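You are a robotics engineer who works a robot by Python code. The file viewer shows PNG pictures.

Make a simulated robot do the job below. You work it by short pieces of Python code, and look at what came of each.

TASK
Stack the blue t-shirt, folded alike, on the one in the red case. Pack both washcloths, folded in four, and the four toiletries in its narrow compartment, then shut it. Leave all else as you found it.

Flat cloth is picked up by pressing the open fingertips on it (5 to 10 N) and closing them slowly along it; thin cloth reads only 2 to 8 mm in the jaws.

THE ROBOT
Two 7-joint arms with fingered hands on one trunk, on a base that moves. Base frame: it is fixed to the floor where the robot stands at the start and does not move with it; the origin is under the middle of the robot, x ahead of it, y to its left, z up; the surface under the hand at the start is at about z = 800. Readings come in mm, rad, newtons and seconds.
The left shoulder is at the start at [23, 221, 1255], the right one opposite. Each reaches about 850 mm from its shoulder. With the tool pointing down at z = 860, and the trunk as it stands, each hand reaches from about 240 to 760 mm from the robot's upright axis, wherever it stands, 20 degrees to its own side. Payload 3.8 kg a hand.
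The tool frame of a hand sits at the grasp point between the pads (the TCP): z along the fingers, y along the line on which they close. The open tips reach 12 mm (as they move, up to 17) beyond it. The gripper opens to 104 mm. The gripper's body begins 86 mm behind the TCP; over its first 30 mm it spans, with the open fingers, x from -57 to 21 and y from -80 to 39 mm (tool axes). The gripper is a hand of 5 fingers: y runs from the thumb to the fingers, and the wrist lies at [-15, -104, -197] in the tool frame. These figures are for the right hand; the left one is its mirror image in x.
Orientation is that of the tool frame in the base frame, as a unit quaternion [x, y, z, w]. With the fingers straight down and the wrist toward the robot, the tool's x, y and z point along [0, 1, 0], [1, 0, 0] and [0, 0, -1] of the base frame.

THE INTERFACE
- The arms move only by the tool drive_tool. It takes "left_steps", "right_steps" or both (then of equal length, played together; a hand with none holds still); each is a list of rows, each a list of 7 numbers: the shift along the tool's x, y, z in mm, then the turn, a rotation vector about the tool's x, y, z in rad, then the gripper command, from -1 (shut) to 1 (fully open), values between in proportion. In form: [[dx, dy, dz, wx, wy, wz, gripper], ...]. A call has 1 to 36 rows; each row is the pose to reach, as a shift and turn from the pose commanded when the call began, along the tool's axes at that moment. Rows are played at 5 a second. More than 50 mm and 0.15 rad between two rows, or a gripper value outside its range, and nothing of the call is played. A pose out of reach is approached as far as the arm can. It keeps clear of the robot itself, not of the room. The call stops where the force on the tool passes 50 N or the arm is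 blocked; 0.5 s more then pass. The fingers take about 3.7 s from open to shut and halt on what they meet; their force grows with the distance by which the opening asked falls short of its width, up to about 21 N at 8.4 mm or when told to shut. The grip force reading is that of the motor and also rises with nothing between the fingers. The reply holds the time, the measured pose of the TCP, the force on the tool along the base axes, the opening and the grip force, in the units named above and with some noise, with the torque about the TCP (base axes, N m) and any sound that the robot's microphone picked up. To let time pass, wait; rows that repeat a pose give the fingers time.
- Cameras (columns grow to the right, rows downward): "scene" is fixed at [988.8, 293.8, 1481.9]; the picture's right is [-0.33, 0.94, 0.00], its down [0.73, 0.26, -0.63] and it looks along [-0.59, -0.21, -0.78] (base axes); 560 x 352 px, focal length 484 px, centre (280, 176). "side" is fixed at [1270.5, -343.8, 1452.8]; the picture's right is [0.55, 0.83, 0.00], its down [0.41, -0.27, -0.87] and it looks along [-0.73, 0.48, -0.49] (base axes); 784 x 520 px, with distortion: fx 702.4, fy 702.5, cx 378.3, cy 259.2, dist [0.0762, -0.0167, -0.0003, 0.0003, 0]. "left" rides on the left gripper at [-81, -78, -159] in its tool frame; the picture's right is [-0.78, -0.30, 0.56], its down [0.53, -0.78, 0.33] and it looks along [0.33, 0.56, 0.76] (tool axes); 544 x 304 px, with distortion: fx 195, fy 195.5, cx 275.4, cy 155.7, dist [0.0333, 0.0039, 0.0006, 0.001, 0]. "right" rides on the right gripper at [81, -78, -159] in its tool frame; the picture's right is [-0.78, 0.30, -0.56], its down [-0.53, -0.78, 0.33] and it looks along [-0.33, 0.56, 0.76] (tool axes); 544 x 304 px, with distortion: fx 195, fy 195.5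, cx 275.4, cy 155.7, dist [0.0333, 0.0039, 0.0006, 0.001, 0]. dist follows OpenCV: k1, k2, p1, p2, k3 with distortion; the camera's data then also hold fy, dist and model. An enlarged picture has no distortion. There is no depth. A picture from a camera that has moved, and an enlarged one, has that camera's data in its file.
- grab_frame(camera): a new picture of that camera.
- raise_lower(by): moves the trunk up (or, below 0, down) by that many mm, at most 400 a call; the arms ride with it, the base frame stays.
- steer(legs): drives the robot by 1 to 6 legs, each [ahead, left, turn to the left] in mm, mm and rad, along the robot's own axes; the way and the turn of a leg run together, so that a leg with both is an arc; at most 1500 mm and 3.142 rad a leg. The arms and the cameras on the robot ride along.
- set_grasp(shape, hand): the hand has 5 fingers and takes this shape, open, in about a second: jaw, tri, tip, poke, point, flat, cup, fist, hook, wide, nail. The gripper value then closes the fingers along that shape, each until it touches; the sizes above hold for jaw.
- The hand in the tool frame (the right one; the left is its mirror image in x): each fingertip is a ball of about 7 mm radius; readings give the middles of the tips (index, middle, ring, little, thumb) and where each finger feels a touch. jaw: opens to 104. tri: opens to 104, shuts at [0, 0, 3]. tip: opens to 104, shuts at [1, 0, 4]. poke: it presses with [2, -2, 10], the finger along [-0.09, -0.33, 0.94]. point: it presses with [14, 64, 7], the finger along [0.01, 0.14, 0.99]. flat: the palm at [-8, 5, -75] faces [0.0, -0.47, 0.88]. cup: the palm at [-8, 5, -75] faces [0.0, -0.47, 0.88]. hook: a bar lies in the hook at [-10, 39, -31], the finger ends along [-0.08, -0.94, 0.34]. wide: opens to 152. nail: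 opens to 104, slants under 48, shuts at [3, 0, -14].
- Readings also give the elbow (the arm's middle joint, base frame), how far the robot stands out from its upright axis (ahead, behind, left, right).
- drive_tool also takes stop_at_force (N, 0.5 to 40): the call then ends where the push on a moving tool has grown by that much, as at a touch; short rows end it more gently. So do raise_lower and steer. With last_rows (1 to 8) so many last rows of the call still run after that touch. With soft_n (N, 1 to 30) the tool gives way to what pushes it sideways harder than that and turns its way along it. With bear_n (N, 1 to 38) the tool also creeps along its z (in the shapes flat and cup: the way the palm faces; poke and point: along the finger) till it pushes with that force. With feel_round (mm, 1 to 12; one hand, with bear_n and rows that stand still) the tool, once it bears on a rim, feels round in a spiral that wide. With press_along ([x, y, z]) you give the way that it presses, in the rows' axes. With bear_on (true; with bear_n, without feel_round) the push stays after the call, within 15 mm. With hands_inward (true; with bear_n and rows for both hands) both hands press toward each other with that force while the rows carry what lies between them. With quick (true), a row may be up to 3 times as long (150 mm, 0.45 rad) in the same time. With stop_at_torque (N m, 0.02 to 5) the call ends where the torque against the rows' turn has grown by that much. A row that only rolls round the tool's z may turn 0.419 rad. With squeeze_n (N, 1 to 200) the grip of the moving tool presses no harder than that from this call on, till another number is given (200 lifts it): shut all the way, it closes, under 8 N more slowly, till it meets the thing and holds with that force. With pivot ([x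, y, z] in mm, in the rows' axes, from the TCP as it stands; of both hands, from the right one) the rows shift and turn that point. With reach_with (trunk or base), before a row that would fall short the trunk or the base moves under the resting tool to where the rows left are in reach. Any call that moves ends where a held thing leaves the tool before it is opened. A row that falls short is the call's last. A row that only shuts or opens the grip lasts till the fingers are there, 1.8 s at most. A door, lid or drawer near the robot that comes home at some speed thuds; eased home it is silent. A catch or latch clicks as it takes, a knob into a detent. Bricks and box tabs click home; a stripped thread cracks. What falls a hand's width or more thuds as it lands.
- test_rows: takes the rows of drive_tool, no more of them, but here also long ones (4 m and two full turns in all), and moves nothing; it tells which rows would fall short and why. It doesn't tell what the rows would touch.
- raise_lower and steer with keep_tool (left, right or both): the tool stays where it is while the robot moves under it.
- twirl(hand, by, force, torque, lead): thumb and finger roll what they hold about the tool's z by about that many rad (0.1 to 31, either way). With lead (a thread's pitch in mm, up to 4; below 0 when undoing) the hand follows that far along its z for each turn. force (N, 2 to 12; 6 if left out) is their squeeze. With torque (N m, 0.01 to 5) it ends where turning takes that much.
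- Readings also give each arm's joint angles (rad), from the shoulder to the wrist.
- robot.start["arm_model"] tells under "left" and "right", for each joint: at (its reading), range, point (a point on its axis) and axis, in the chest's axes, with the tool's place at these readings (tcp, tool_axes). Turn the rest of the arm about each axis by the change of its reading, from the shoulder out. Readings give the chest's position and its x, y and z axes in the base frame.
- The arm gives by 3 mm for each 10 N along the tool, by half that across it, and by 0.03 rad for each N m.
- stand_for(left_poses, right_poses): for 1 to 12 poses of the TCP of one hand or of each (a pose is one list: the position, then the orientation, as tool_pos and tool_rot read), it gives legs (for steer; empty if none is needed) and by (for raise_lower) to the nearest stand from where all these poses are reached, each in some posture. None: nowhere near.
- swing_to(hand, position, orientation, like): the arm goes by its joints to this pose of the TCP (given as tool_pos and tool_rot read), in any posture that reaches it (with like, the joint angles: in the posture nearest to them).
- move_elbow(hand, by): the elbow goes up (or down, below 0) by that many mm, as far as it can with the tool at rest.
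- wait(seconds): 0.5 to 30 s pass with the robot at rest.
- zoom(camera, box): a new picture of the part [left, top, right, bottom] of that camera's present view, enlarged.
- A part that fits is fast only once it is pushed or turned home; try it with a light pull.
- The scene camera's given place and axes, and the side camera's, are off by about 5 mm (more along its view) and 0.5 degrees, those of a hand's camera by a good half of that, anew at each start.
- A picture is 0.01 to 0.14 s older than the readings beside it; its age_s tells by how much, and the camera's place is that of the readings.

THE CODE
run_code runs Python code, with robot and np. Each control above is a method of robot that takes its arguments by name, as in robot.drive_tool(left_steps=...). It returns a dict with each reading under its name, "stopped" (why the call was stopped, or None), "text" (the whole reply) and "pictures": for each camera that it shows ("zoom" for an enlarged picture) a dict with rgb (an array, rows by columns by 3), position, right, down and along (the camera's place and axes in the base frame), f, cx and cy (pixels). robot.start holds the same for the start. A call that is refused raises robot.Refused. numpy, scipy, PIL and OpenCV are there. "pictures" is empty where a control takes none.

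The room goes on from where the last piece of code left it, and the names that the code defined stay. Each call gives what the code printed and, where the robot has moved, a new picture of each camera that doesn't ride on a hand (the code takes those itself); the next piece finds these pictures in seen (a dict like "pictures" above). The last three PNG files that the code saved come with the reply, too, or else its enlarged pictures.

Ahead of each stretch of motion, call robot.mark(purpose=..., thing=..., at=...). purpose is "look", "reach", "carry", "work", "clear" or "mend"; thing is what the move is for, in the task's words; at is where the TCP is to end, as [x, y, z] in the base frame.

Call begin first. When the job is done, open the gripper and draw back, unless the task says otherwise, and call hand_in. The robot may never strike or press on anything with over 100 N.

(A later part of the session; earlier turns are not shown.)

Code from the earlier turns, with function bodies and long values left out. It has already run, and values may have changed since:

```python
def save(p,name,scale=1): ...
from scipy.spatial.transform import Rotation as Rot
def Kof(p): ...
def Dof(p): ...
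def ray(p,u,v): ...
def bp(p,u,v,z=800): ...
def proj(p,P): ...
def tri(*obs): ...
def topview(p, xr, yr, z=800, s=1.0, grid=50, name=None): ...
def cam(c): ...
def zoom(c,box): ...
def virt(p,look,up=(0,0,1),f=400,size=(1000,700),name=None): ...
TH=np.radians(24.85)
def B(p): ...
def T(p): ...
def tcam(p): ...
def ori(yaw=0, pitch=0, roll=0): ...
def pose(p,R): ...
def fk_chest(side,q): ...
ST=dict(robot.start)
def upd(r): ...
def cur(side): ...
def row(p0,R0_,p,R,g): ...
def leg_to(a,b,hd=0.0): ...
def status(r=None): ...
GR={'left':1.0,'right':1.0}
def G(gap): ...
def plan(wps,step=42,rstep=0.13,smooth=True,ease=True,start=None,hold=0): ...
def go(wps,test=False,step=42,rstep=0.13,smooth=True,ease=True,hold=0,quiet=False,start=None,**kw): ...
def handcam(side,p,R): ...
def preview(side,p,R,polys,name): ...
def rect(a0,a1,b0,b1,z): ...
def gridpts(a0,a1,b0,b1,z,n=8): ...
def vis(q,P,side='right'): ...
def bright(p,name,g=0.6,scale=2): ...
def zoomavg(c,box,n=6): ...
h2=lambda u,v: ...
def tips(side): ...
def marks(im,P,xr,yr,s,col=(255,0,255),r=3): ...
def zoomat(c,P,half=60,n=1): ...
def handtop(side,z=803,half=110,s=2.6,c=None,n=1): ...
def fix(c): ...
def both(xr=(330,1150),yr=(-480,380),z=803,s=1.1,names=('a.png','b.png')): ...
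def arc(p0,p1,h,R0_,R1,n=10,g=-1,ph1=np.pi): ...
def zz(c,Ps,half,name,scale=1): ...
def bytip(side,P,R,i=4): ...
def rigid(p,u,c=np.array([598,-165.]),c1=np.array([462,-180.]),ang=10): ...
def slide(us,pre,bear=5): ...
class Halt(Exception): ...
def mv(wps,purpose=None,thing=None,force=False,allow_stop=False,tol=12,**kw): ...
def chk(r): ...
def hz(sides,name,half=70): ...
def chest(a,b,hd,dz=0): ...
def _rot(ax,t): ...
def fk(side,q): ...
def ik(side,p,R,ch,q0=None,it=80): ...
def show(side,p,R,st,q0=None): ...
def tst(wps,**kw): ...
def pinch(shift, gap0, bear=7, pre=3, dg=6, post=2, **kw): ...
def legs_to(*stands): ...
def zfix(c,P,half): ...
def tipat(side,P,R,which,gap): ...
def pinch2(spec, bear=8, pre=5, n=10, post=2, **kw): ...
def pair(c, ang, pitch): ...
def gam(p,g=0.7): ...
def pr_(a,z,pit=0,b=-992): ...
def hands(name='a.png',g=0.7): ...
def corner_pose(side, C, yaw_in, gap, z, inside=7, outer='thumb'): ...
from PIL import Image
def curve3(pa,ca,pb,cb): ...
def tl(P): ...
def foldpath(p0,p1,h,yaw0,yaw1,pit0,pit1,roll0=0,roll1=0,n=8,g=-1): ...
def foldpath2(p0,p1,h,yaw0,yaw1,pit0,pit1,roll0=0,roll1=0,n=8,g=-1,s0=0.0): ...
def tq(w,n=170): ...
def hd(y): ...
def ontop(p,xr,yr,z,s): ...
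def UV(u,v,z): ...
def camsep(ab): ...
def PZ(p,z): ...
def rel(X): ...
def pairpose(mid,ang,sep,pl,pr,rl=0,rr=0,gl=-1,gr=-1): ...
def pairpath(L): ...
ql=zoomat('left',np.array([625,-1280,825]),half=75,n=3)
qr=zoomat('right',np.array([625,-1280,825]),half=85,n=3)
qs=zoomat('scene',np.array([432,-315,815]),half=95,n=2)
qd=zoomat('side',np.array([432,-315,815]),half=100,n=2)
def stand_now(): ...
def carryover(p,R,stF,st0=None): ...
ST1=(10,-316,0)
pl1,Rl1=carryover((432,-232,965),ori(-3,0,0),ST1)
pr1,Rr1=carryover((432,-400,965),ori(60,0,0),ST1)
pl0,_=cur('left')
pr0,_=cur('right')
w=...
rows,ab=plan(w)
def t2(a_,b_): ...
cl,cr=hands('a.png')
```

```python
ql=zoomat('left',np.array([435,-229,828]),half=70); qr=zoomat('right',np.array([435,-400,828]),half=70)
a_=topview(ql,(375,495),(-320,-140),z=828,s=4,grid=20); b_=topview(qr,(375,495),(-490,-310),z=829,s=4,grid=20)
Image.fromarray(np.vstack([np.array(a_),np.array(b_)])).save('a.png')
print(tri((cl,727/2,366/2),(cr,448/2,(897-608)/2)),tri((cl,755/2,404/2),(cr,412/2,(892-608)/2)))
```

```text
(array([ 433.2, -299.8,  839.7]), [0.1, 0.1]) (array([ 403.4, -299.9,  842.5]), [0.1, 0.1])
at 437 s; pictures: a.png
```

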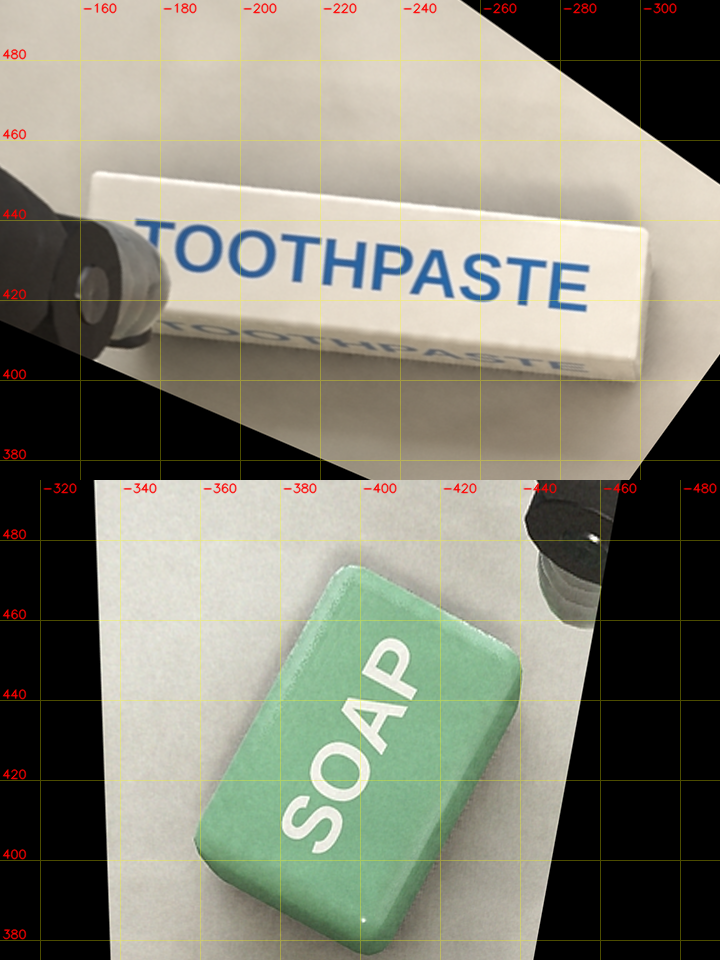

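```python
Rt=ori(-5.8,0,0); Rs_=ori(61.5,0,0)
w={'left':[(np.array([428,-233,870.]),Rt,G(62)),(np.array([428,-233,817.]),Rt,G(62))],'right':[(np.array([426,-397,875.]),Rs_,G(82)),(np.array([426,-397,823.]),Rs_,G(82))]}
mv(w,'reach','toothpaste and soap',step=35)
hz(['left','right'],'a.png',half=110)
```

```text
t 439.0 stopped: None | stand [  11.4 -315.9] hd -0.003 chest [  -9.1 -319.5 1256.4] pitch 0.045 out [490.0, 370.0, 470.0, 490.0]
  left [ 428.  -232.9  816.7] z [   0.    0. -100.] y [ 99. -11.   0.] F [ 3.3  0.7 -2.2] gap 62.5 grip 0.2 elbow [ 166.8   77.  1063.1]
  right [ 425.5 -397.1  823. ] z [   0.    0. -100.] y [48. 88.  0.] F [-0.6  0.2 -0.1] gap 83.6 grip 0.1 elbow [ 181.1 -739.5 1101.1]
  >> ["left joints allow a turn about the tool's z of: [3.84, -1.222]", "right joints allow a turn about the tool's z of: [2.443, -2.967]", 'stops so far: 1, the hardest at 54 N']
at 439 s; pictures: scene, side, a.png
```

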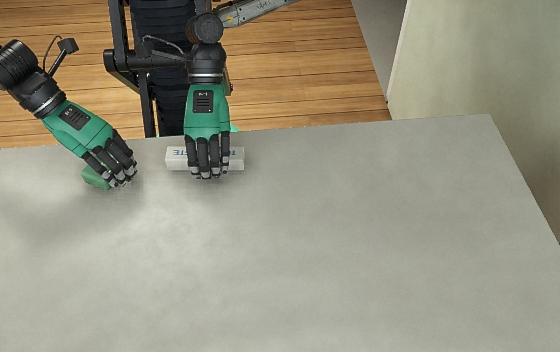

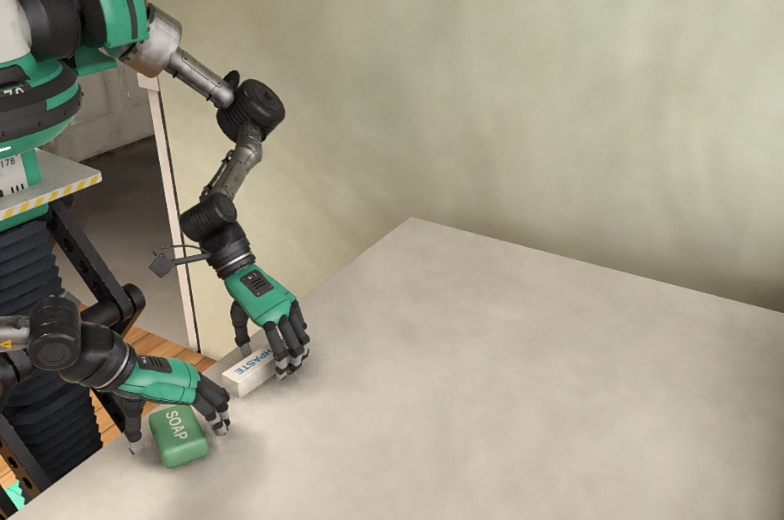

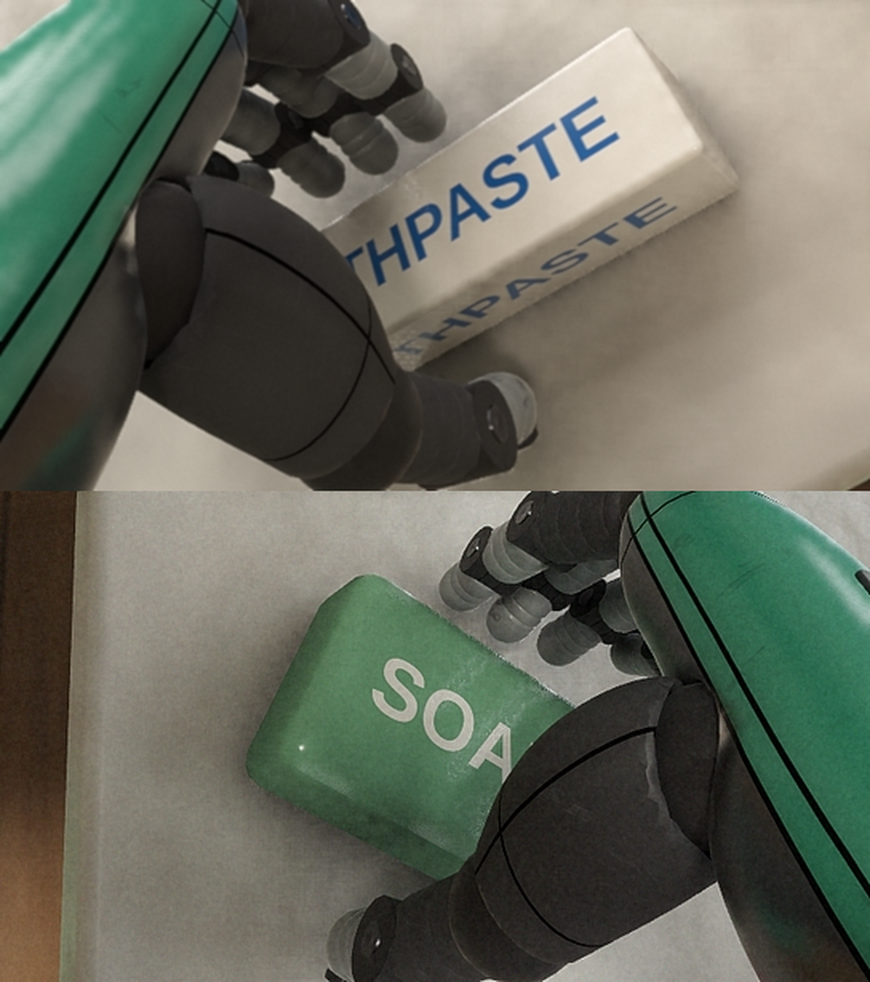

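```python
def grip(sides,g,**kw):
    r=upd(robot.drive_tool(**{s+'_steps':[[0,0,0,0,0,0,g]] for s in sides},**kw))
    for s in sides: GR[s]=g
    status(); print([l for l in r['text'].split('\n') if 'touch' in l or 'sound' in l]); return r
grip(['left','right'],-1.0,squeeze_n=14)
print(tips('left')); print(tips('right'))
hz(['left','right'],'a.png',half=110)
```

```text
t 441.5 stopped: None | stand [  11.4 -315.9] hd -0.003 chest [  -9.  -319.4 1256.4] pitch 0.045 out [490.0, 370.0, 470.0, 490.0]
  left [ 428.  -232.6  816.9] z [   0.    0. -100.] y [ 99. -11.   0.] F [ 3.4  0.3 -2.3] gap 27.4 grip 13.9 elbow [ 167.    77.7 1062.9]
  right [ 425.7 -397.2  823.3] z [   0.    0. -100.] y [48. 88.  0.] F [-0.2  0.3 -0.1] gap 46.2 grip 14.3 elbow [ 181.1 -739.5 1101.1]
['left_touch: [[-5.4, 16.1, 3.6], [11.0, 13.9, 4.4], [27.1, 12.6, -0.1], [42.3, 10.5, -11.3], [-1.8, -18.8, 3.6]]', 'right_touch: [[6.9, 23.5, 3.6], [-11.0, 22.2, 4.1], [-26.7, 19.8, 0.1], -, [-0.4, -32.3, 3.0]]']
[[ 447.7 -240.3  813.1]
 [ 448.5 -223.7  813.4]
 [ 449.4 -207.6  816.9]
 [ 449.2 -191.   829.2]
 [ 404.6 -230.9  813.8]]
[[ 434.  -369.   819.2]
 [ 448.3 -378.1  819.3]
 [ 462.3 -388.6  823.8]
 [ 474.7 -394.9  835.3]
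 [ 407.6 -429.5  820.5]]
at 441 s; pictures: scene, side, a.png
```

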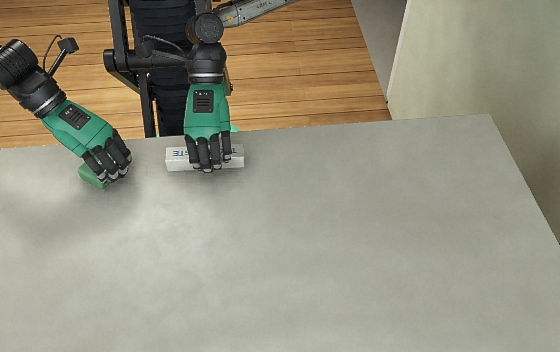

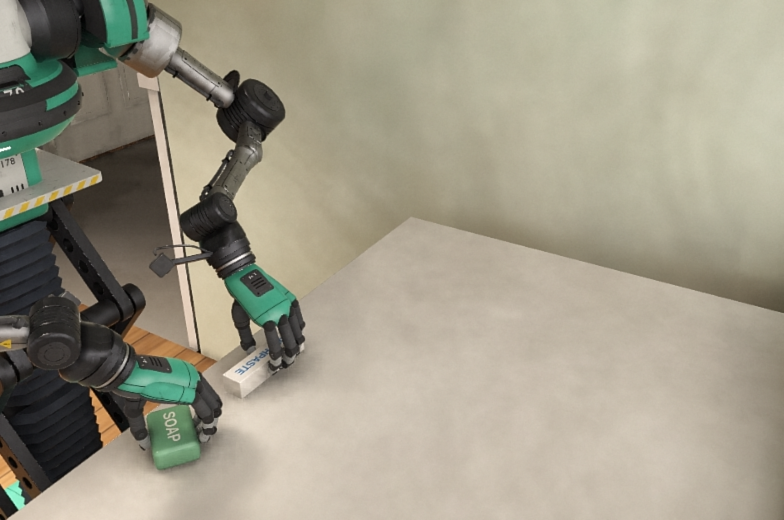

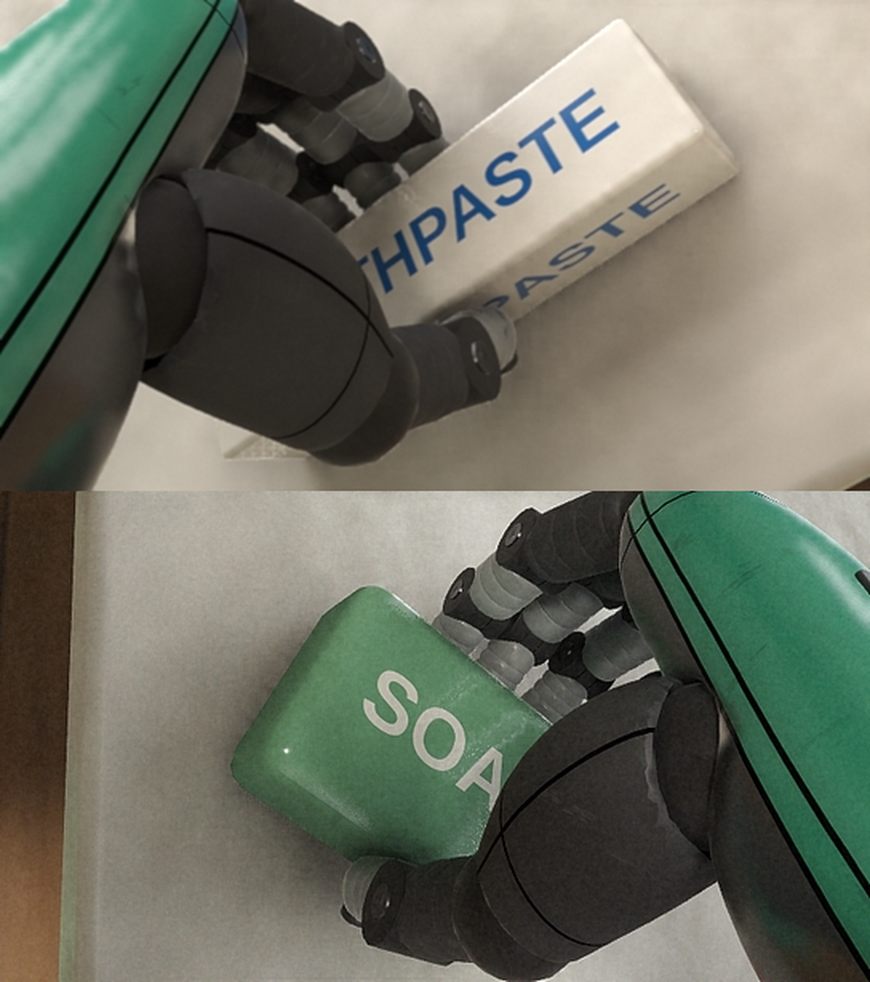

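```python
ST2=(118,-1145,-21)
pl1,Rl1=carryover((750,-1265,975),ori(-6,5,0),ST2); pr1,Rr1=carryover((480,-1400,975),ori(15,0,0),ST2); print(pl1,pr1)
pl0,Rl0=cur('left'); pr0,Rr0=cur('right')
w={'left':[(pl0+np.array([3,0,50]),Rl0,-1),(pl1,Rl1,-1)],'right':[(pr0+np.array([0,0,50]),Rr0,-1),(pr1,Rr1,-1)]}
print(tq(w,500)); rows,ab=plan(w); print(camsep(ab))
mv(w,'carry','toothpaste and soap',step=38)
robot.mark(purpose='carry',thing='toothpaste and soap',at=[float(x) for x in B((750,-1265,975))])
r=upd(robot.steer(legs=legs_to(ST2))); status()
cl,cr=hands('a.png')
```

```text
[ 644.7 -203.2  975. ] [ 440.4 -425.4  975. ]
9 rows; every row is in reach
[125, 123, 118, 130, 153, 182, 215, 249, 267]
t 444.1 stopped: None | stand [  11.4 -315.9] hd -0.003 chest [  -9.1 -319.1 1257.4] pitch 0.045 out [690.0, 370.0, 390.0, 520.0]
  left [ 644.7 -202.7  974.8] z [   8.    2. -100.] y [96. 26.  8.] F [ 4.2  0.6 -3.7] gap 25.6 grip 14.0 elbow [ 276.1   -8.8 1120.1]
  right [ 440.9 -424.9  975.1] z [   0.   -1. -100.] y [81. 59. -0.] F [-0.3  0.3 -1.4] gap 45.6 grip 13.9 elbow [ 179.1 -769.6 1148.9]
  >> ['left_touch: [[-6.2, 15.1, 3.3], [9.7, 13.9, 3.5], [27.1, 13.1, -0.1], [42.9, 13.4, -10.4], [0.3, -19.1, 2.7]]', 'right_touch: [[6.2, 24.3, 4.2], [-10.4, 22.0, 4.5], [-26.9, 20.8, 0.4], [-41.5, 19.6, -10.1], [-0.5, -32.5, 3.0]]', "left joints allow a turn about the tool's z of: [1.745, -1.222]", "right joints allow a turn about the tool's z of: [2.269, -3.491]", 'stops so far: 1, the hardest at 54 N']
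t 449.0 stopped: None | stand [  110.2 -1145.9] hd -0.372 chest [   95.4 -1141.7  1257.5] pitch 0.045 out [690.0, 350.0, 390.0, 520.0]
  left [  747.4 -1266.4   974.4] z [   8.   -1. -100.] y [ 99. -11.   8.] F [ 3.8 -0.9 -3.8] gap 25.6 grip 14.0 elbow [ 472.6 -951.9 1120.1]
  right [  478.  -1401.4   974.8] z [  -0.   -0. -100.] y [97. 26. -0.] F [-0.3  0.1 -1.2] gap 45.8 grip 14.0 elbow [  110.  -1627.8  1149. ]
at 449 s; pictures: scene, side, a.png
```

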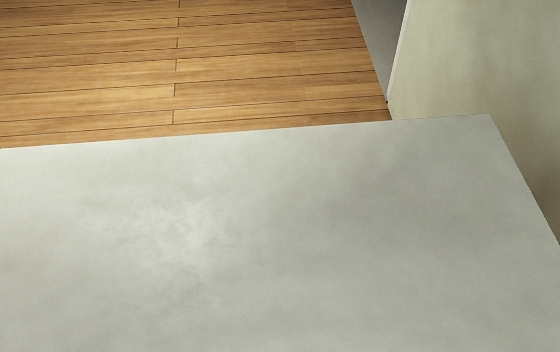

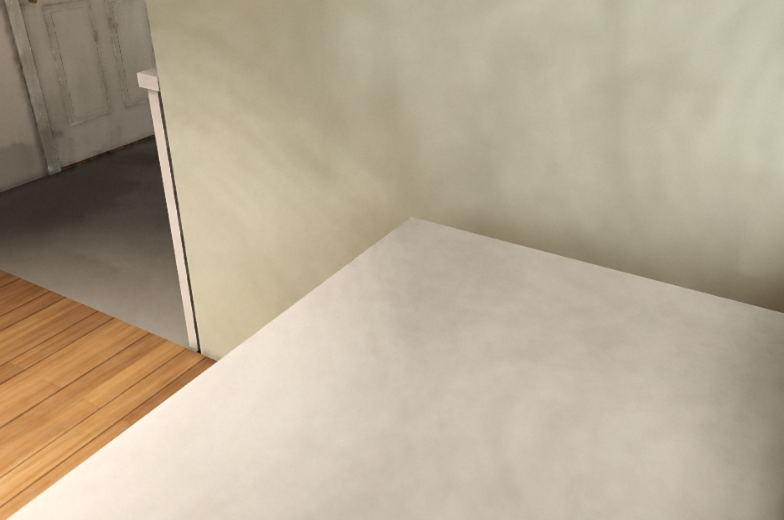

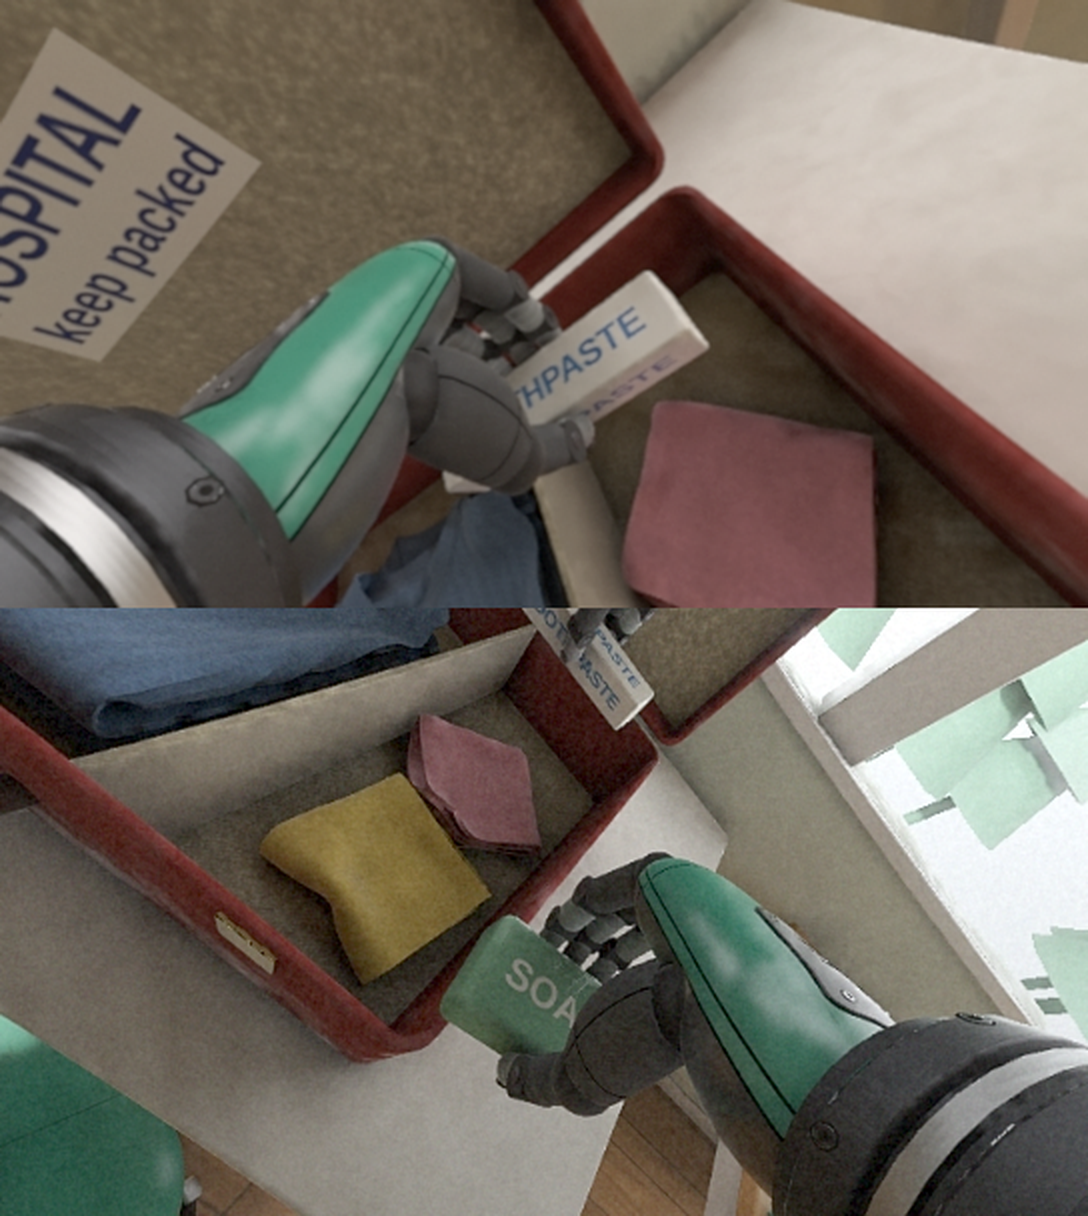

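```python
print('L: floor corner',bp(cl,718/2,272/2,808),'floor back',bp(cl,680/2,298/2,808),'floor right',bp(cl,900/2,437/2,808),'pink tip',bp(cl,657/2,405/2,822),'pink right',bp(cl,872/2,437/2,820),'div top',bp(cl,537/2,490/2,886),bp(cl,570/2,600/2,886))
print('box ends',bp(cl,650/2,271/2,988),bp(cl,692/2,318/2,988),bp(cl,709/2,345/2,959),bp(cl,447/2,490/2,959))
print('R: pink tip',bp(cr,522/2,(748-608)/2,822),'pink left',bp(cr,422/2,(716-608)/2,822),'pink right',bp(cr,541/2,(850-608)/2,818),'floor back-left',bp(cr,503/2,(690-608)/2,808))
Rt=ori(-5,7,0)
w={'left':[(np.array([790,-1280,935.]),Rt,-1),(np.array([795,-1281,880.]),Rt,-1),(np.array([795,-1281,838.]),Rt,-1)]}
print(tq(w,500)); print(tq({'left':w['left']+[(np.array([795,-1281,822.]),Rt,-1)]},500))
show('left',(795,-1281,824),Rt,stand_now()+(0,),np.array(ST['left_joint angles']))
```

```text
L: floor corner [  848.7 -1376.    808. ] floor back [  850.4 -1337.3   808. ] floor right [  684.6 -1382.3   808. ] pink tip [  774.  -1270.9   822. ] pink right [  689.1 -1370.2   820. ] div top [  745.2 -1180.2   886. ] [  680.7 -1179.8   886. ]
box ends [  755.8 -1335.2   988. ] [  725.7 -1336.5   988. ] [  726.6 -1334.5   959. ] [  745.1 -1169.8   959. ]
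R: pink tip [  788.1 -1256.1   822. ] pink left [  696.6 -1177.8   822. ] pink right [  700.4 -1358.9   818. ] floor back-left [  853.7 -1179.3   808. ]
5 rows; every row is in reach
6 rows; every row is in reach
left err 0 q [ 58.   8. -63.  42.  12. -51.  64.] elbow [  451. -1025.  1098.] wrist [  669. -1255.  1007.] d 601
at 449 s; pictures: scene, side
```

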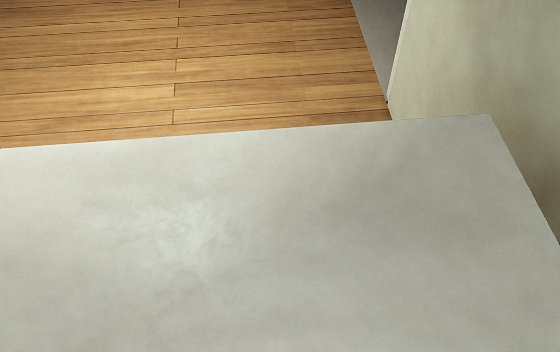

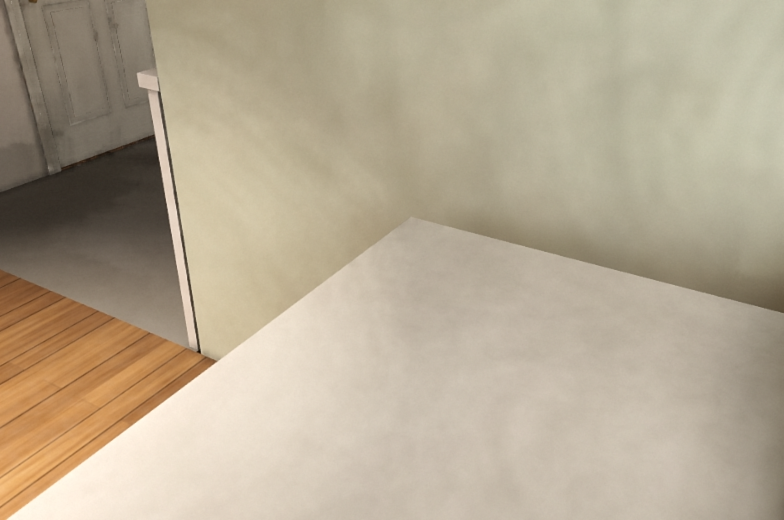

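```python
Rt=ori(-5,6,0)
mv({'left':[(np.array([788,-1292,935.]),Rt,-1),(np.array([794,-1295,885.]),Rt,-1)]},'carry','toothpaste',step=30)
cl,cr=hands('a.png')
qr=zoomat('right',cur('left')[0],half=70); bright(qr,'b.png',0.7,2)
```

```text
t 450.4 stopped: None | stand [  110.3 -1145.7] hd -0.372 chest [   94.9 -1140.9  1257.6] pitch 0.045 out [740.0, 350.0, 340.0, 520.0]
  left [  793.9 -1294.4   884.7] z [ 10.  -1. -99.] y [99. -9. 10.] F [ 4.  -0.8 -3.6] gap 25.6 grip 14.4 elbow [  458.8 -1020.3  1114. ]
  right [  478.1 -1400.5   975. ] z [   0.   -0. -100.] y [97. 26. -0.] F [-0.2  0.3 -1.5] gap 45.8 grip 13.8 elbow [  110.  -1627.8  1149. ]
  >> ['left_touch: [[-6.4, 15.7, 4.3], [11.2, 14.1, 3.9], [28.1, 13.5, 0.2], [42.3, 13.0, -10.4], [0.3, -18.9, 3.7]]', 'right_touch: [[7.3, 23.0, 3.7], [-10.2, 22.9, 3.5], [-26.2, 20.1, 0.0], [-41.7, 19.3, -10.6], [0.2, -32.2, 2.7]]', "left joints allow a turn about the tool's z of: [1.047, -0.524]", 'stops so far: 1, the hardest at 54 N']
at 450 s; pictures: scene, side, a.png, b.png
```

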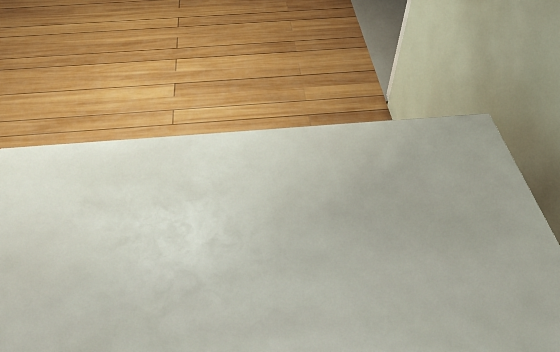

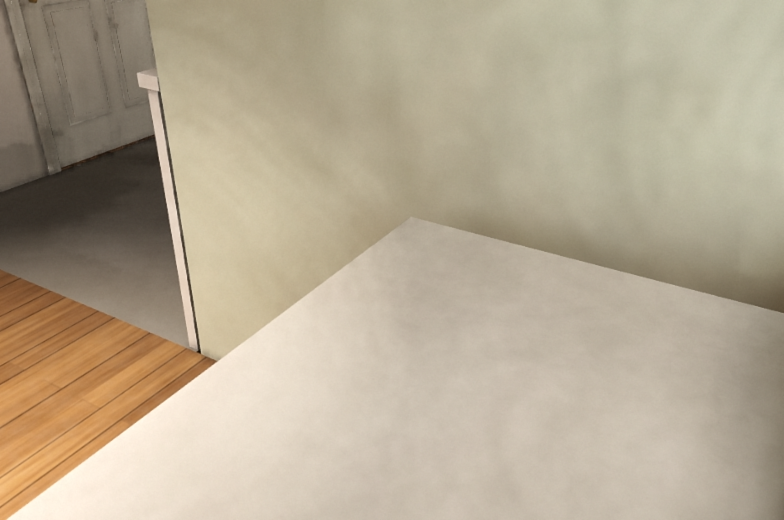

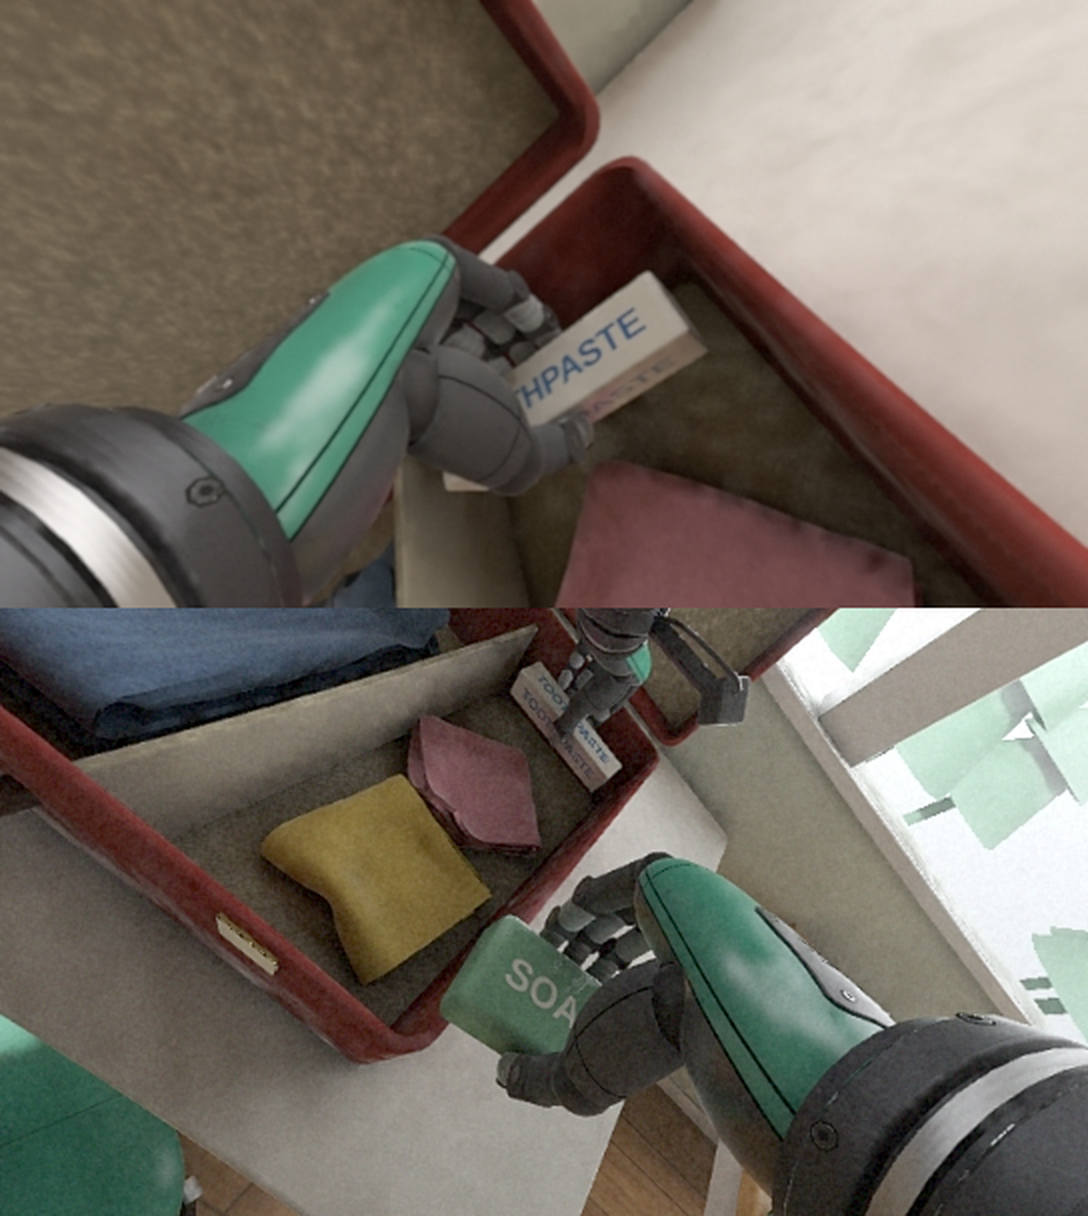

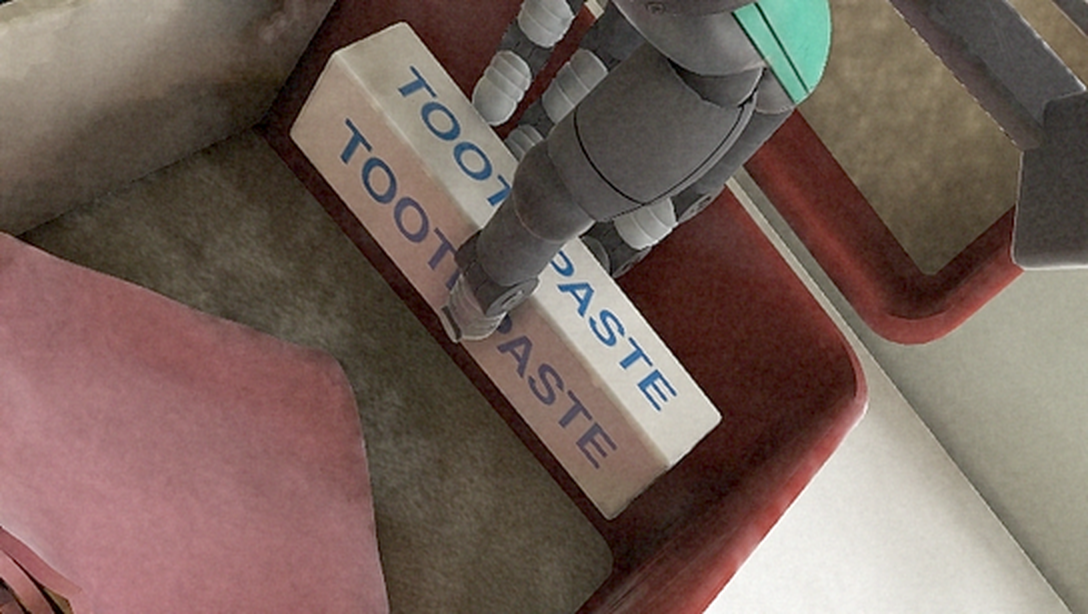

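```python
mv({'left':[(np.array([796,-1294,822.]),ori(-5,5,0),-1)]},'carry','toothpaste',step=12,allow_stop=True,stop_at_force=4)
cl,cr=hands('a.png')
qr=zoomat('right',cur('left')[0],half=70); bright(qr,'b.png',0.7,2)
```

```text
t 453.6 stopped: stopped in row 7 (left hand): the force on the tool changed by as much as was asked; the commanded pose now lies on the row's line, as far along as the tool got | stand [  110.3 -1145.7] hd -0.372 chest [   94.9 -1140.9  1257.5] pitch 0.045 out [740.0, 350.0, 340.0, 520.0]
  left [  796.4 -1294.4   827.1] z [   9.   -1. -100.] y [99. -8.  9.] F [ 0.1 -0.7  0.3] gap 24.9 grip 13.8 elbow [  444.7 -1055.6  1112.1]
  right [  478.1 -1400.6   974.8] z [  -0.   -0. -100.] y [97. 26. -0.] F [-0.1  0.5 -1.3] gap 45.8 grip 14.1 elbow [  110.  -1627.8  1148. ]
  >> ['left_touch: [[-6.8, 14.9, 4.0], [9.7, 14.2, 4.2], [27.0, 12.7, 0.5], [42.0, 12.1, -9.5], [-1.1, -19.7, 3.1]]', 'right_touch: [[7.3, 23.3, 3.7], [-10.6, 22.7, 4.5], [-26.6, 20.4, 0.0], [-42.4, 18.8, -10.8], [0.2, -31.9, 2.5]]', "left joints allow a turn about the tool's z of: [0.698, -0.175]", 'stops so far: 1, the hardest at 54 N', "stopped in row 7 (left hand): the force on the tool changed by as much as was asked; the commanded pose now lies on the row's line, as far along as the tool got"]
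at 454 s; pictures: scene, side, a.png, b.png
```

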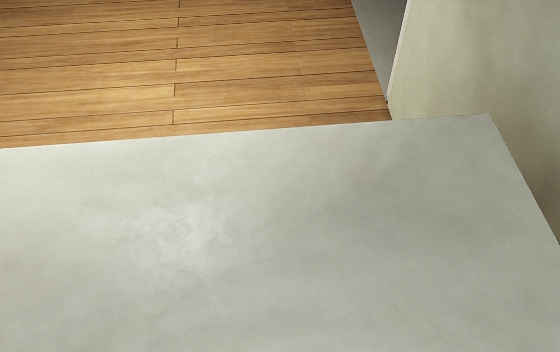

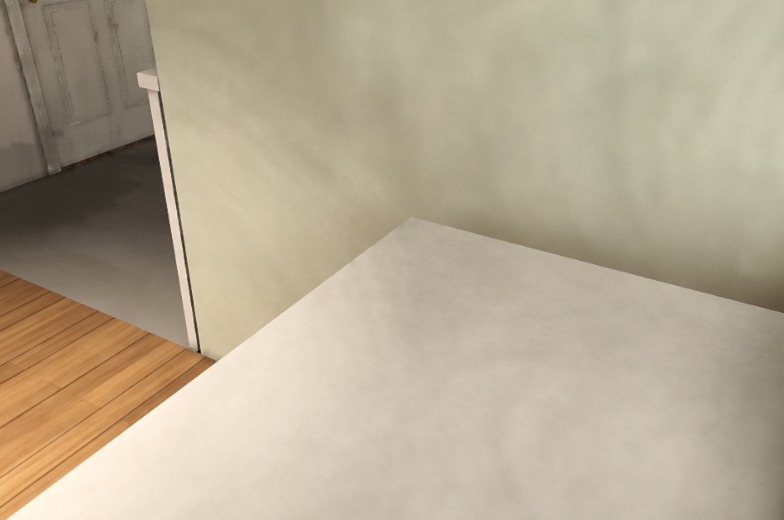

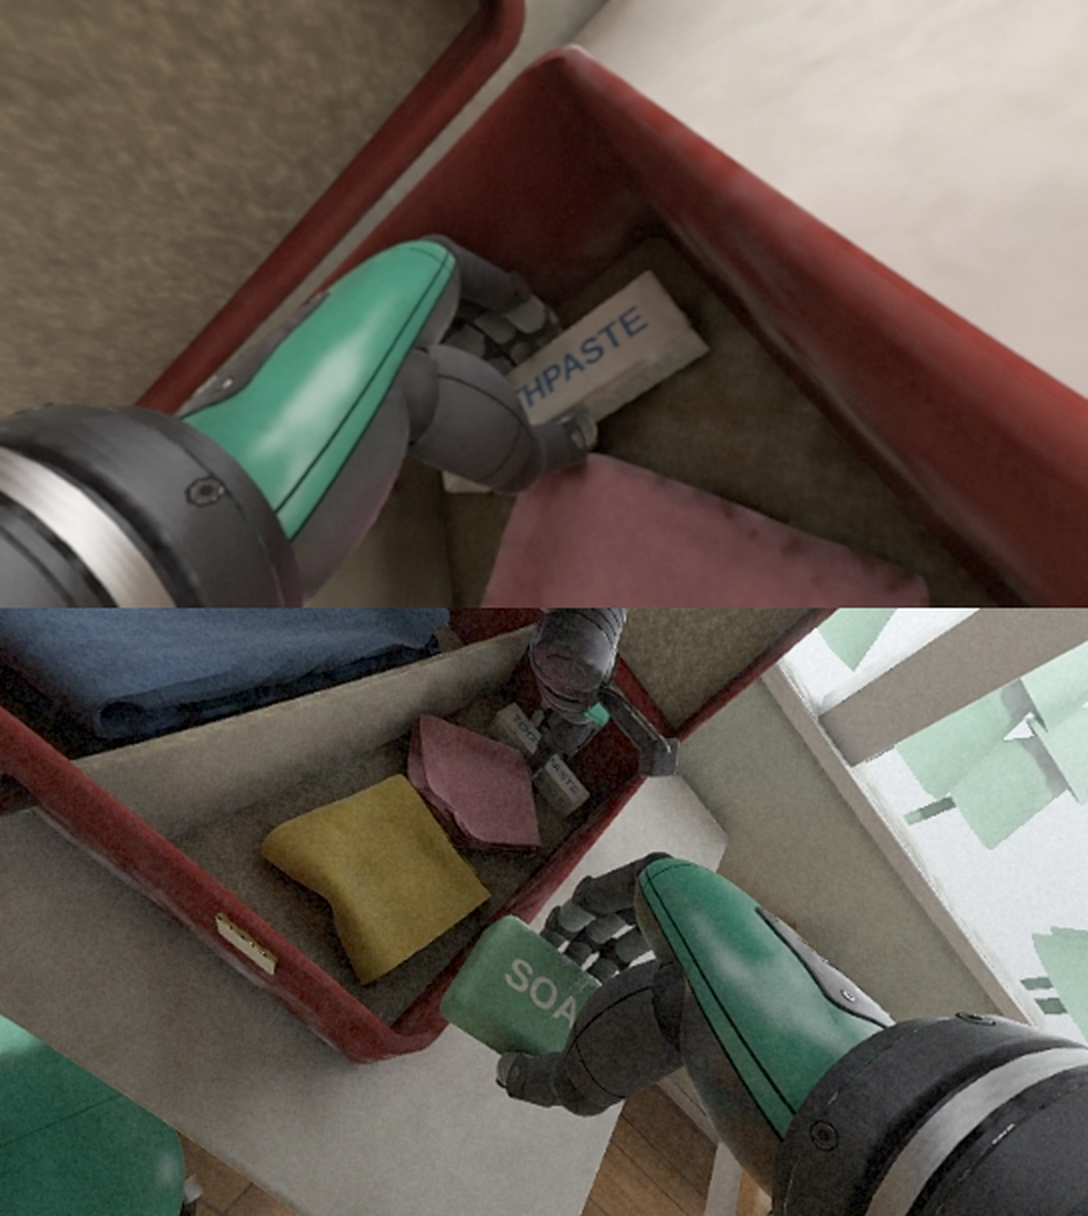

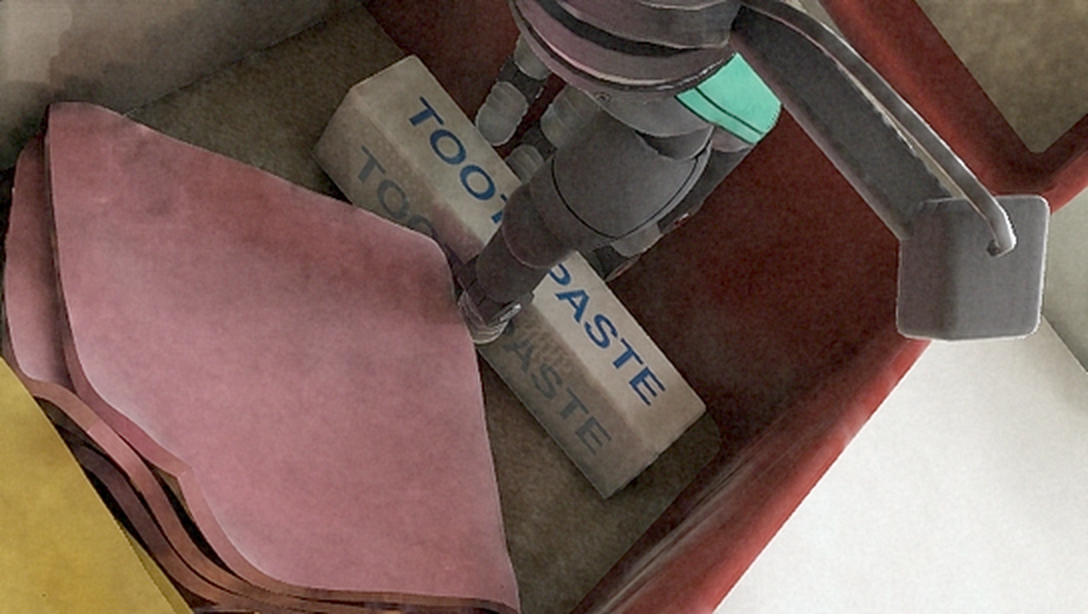

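```python
pl0,Rl0=cur('left')
robot.mark(purpose='clear',thing='toothpaste',at=[float(x) for x in B((600,-1060,990))])
grip(['left'],G(42))
mv({'left':[(pl0+np.array([-2,0,45]),Rl0,G(42)),(np.array([775,-1280,945.]),ori(-8,6,0),G(42))]},'clear','toothpaste',step=35,ease=True)
Rs_=ori(6,3,0)
w={'left':[(np.array([700,-1150,985.]),ori(-35,3,0),G(45)),(np.array([600,-1040,990.]),ori(-70,0,0),G(50)),(np.array([570,-1020,990.]),ori(-80,0,0),G(50))],
   'right':[(np.array([520,-1385,970.]),ori(13,0,0),-1),(np.array([665,-1300,945.]),ori(8,2,0),-1),(np.array([708,-1274,880.]),Rs_,-1)]}
print(tq(w,500)); rows,ab=plan(w); print(camsep(ab))
def minsep(ab):
    pts={'left':np.array([[0,0,0],[20,45,-35],[10,20,-90],[10,-50,-90],[15,-60,-150],[15,-104,-197],[-81,-78,-159]]),'right':np.array([[0,0,0],[-20,45,-35],[-10,20,-90],[-10,-50,-90],[-15,-60,-150],[-15,-104,-197],[81,-78,-159]])}
    out=[]
    for l,r in zip(ab['left'],ab['right']):
        A_=l[0]+pts['left']@l[1].T; B_=r[0]+pts['right']@r[1].T
        out.append(round(float(np.linalg.norm(A_[:,None]-B_[None],axis=2).min())))
    return out
print(minsep(ab))
```

```text
t 454.9 stopped: None | stand [  110.3 -1145.7] hd -0.372 chest [   94.9 -1141.   1257.6] pitch 0.045 out [750.0, 350.0, 340.0, 520.0]
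  left [  796.2 -1294.5   827. ] z [   9.   -1. -100.] y [99. -8.  9.] F [0.7 0.  0.5] gap 43.3 grip 0.0 elbow [  444.7 -1055.6  1112.1]
  right [  478.1 -1400.6   974.9] z [  -0.   -0. -100.] y [97. 26. -0.] F [-0.3  0.1 -1.6] gap 45.8 grip 14.5 elbow [  110.  -1627.8  1148.9]
['right_touch: [[6.6, 22.8, 3.5], [-11.1, 21.6, 3.6], [-27.2, 20.2, 0.3], [-42.3, 18.6, -10.8], [0.2, -32.0, 2.8]]']
t 456.4 stopped: None | stand [  110.2 -1145.7] hd -0.372 chest [   95.3 -1141.1  1256.7] pitch 0.045 out [730.0, 350.0, 370.0, 520.0]
  left [  775.2 -1279.6   944.7] z [ 10.  -2. -99.] y [ 99. -13.  10.] F [-0.1 -0.4 -0.1] gap 42.0 grip 0.1 elbow [ 468.  -976.2 1114.1]
  right [  478.  -1400.5   974.9] z [  -0.   -0. -100.] y [97. 26. -0.] F [ 0.2  0.4 -1.6] gap 45.8 grip 14.0 elbow [  111.  -1628.6  1147.9]
  >> ['right_touch: [[7.1, 23.2, 3.7], [-11.0, 22.0, 4.3], [-27.5, 19.9, 1.3], [-42.0, 18.8, -10.4], [0.4, -31.9, 2.4]]', "left joints allow a turn about the tool's z of: [1.396, -0.873]", 'stops so far: 1, the hardest at 54 N']
12 rows; every row is in reach
[279, 254, 235, 224, 220, 216, 217, 227, 244, 267, 291, 303]
[181, 186, 203, 224, 220, 216, 217, 220, 191, 168, 148, 143]
at 456 s; pictures: scene, side
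```

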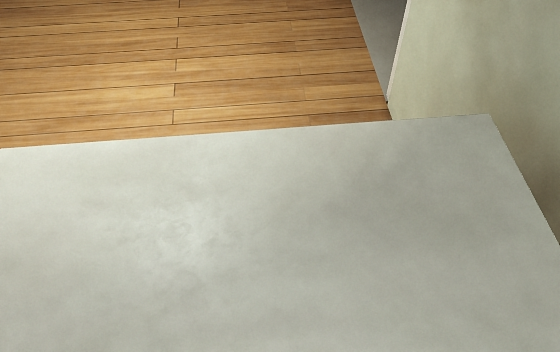

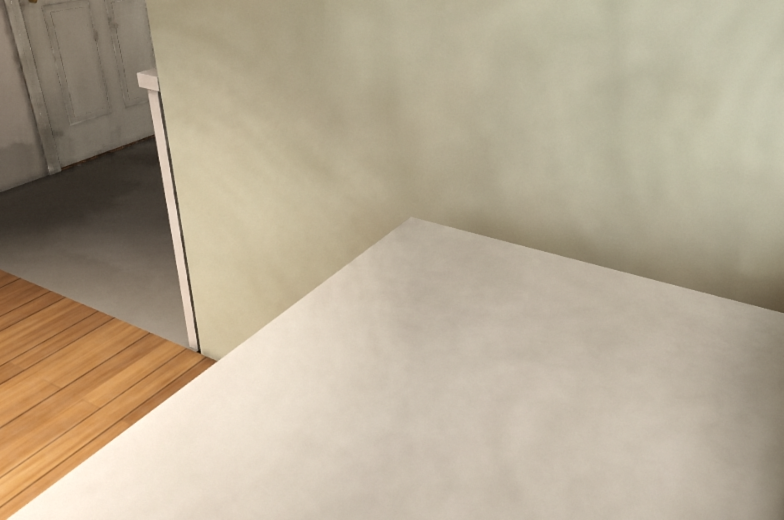

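```python
mv(w,'carry','soap',step=36)
cl,cr=hands('a.png')
topview(cr,(560,880),(-1400,-1150),z=828,s=2.6,name='b.png')
```

```text
t 459.6 stopped: None | stand [  110.2 -1145.8] hd -0.372 chest [   95.2 -1141.   1257.4] pitch 0.045 out [670.0, 350.0, 580.0, 350.0]
  left [  571.4 -1019.2   990.9] z [  -0.    0. -100.] y [ 17. -99.  -0.] F [-2.6  0.   1.4] gap 48.8 grip 0.1 elbow [ 341.4 -686.  1256.1]
  right [  708.1 -1273.7   880.3] z [   5.   -0. -100.] y [99. 11.  5.] F [-0.3  0.3 -1.2] gap 44.8 grip 14.4 elbow [  296.7 -1434.4  1111.9]
  >> ['right_touch: [[7.3, 22.4, 3.8], [-9.9, 21.9, 3.7], [-27.2, 20.1, -0.3], [-43.5, 19.0, -10.2], [-0.9, -32.5, 3.3]]', "left joints allow a turn about the tool's z of: [2.793, -2.094]", "right joints allow a turn about the tool's z of: [1.047, -0.698]", 'stops so far: 1, the hardest at 54 N']
at 460 s; pictures: scene, side, a.png, b.png
```

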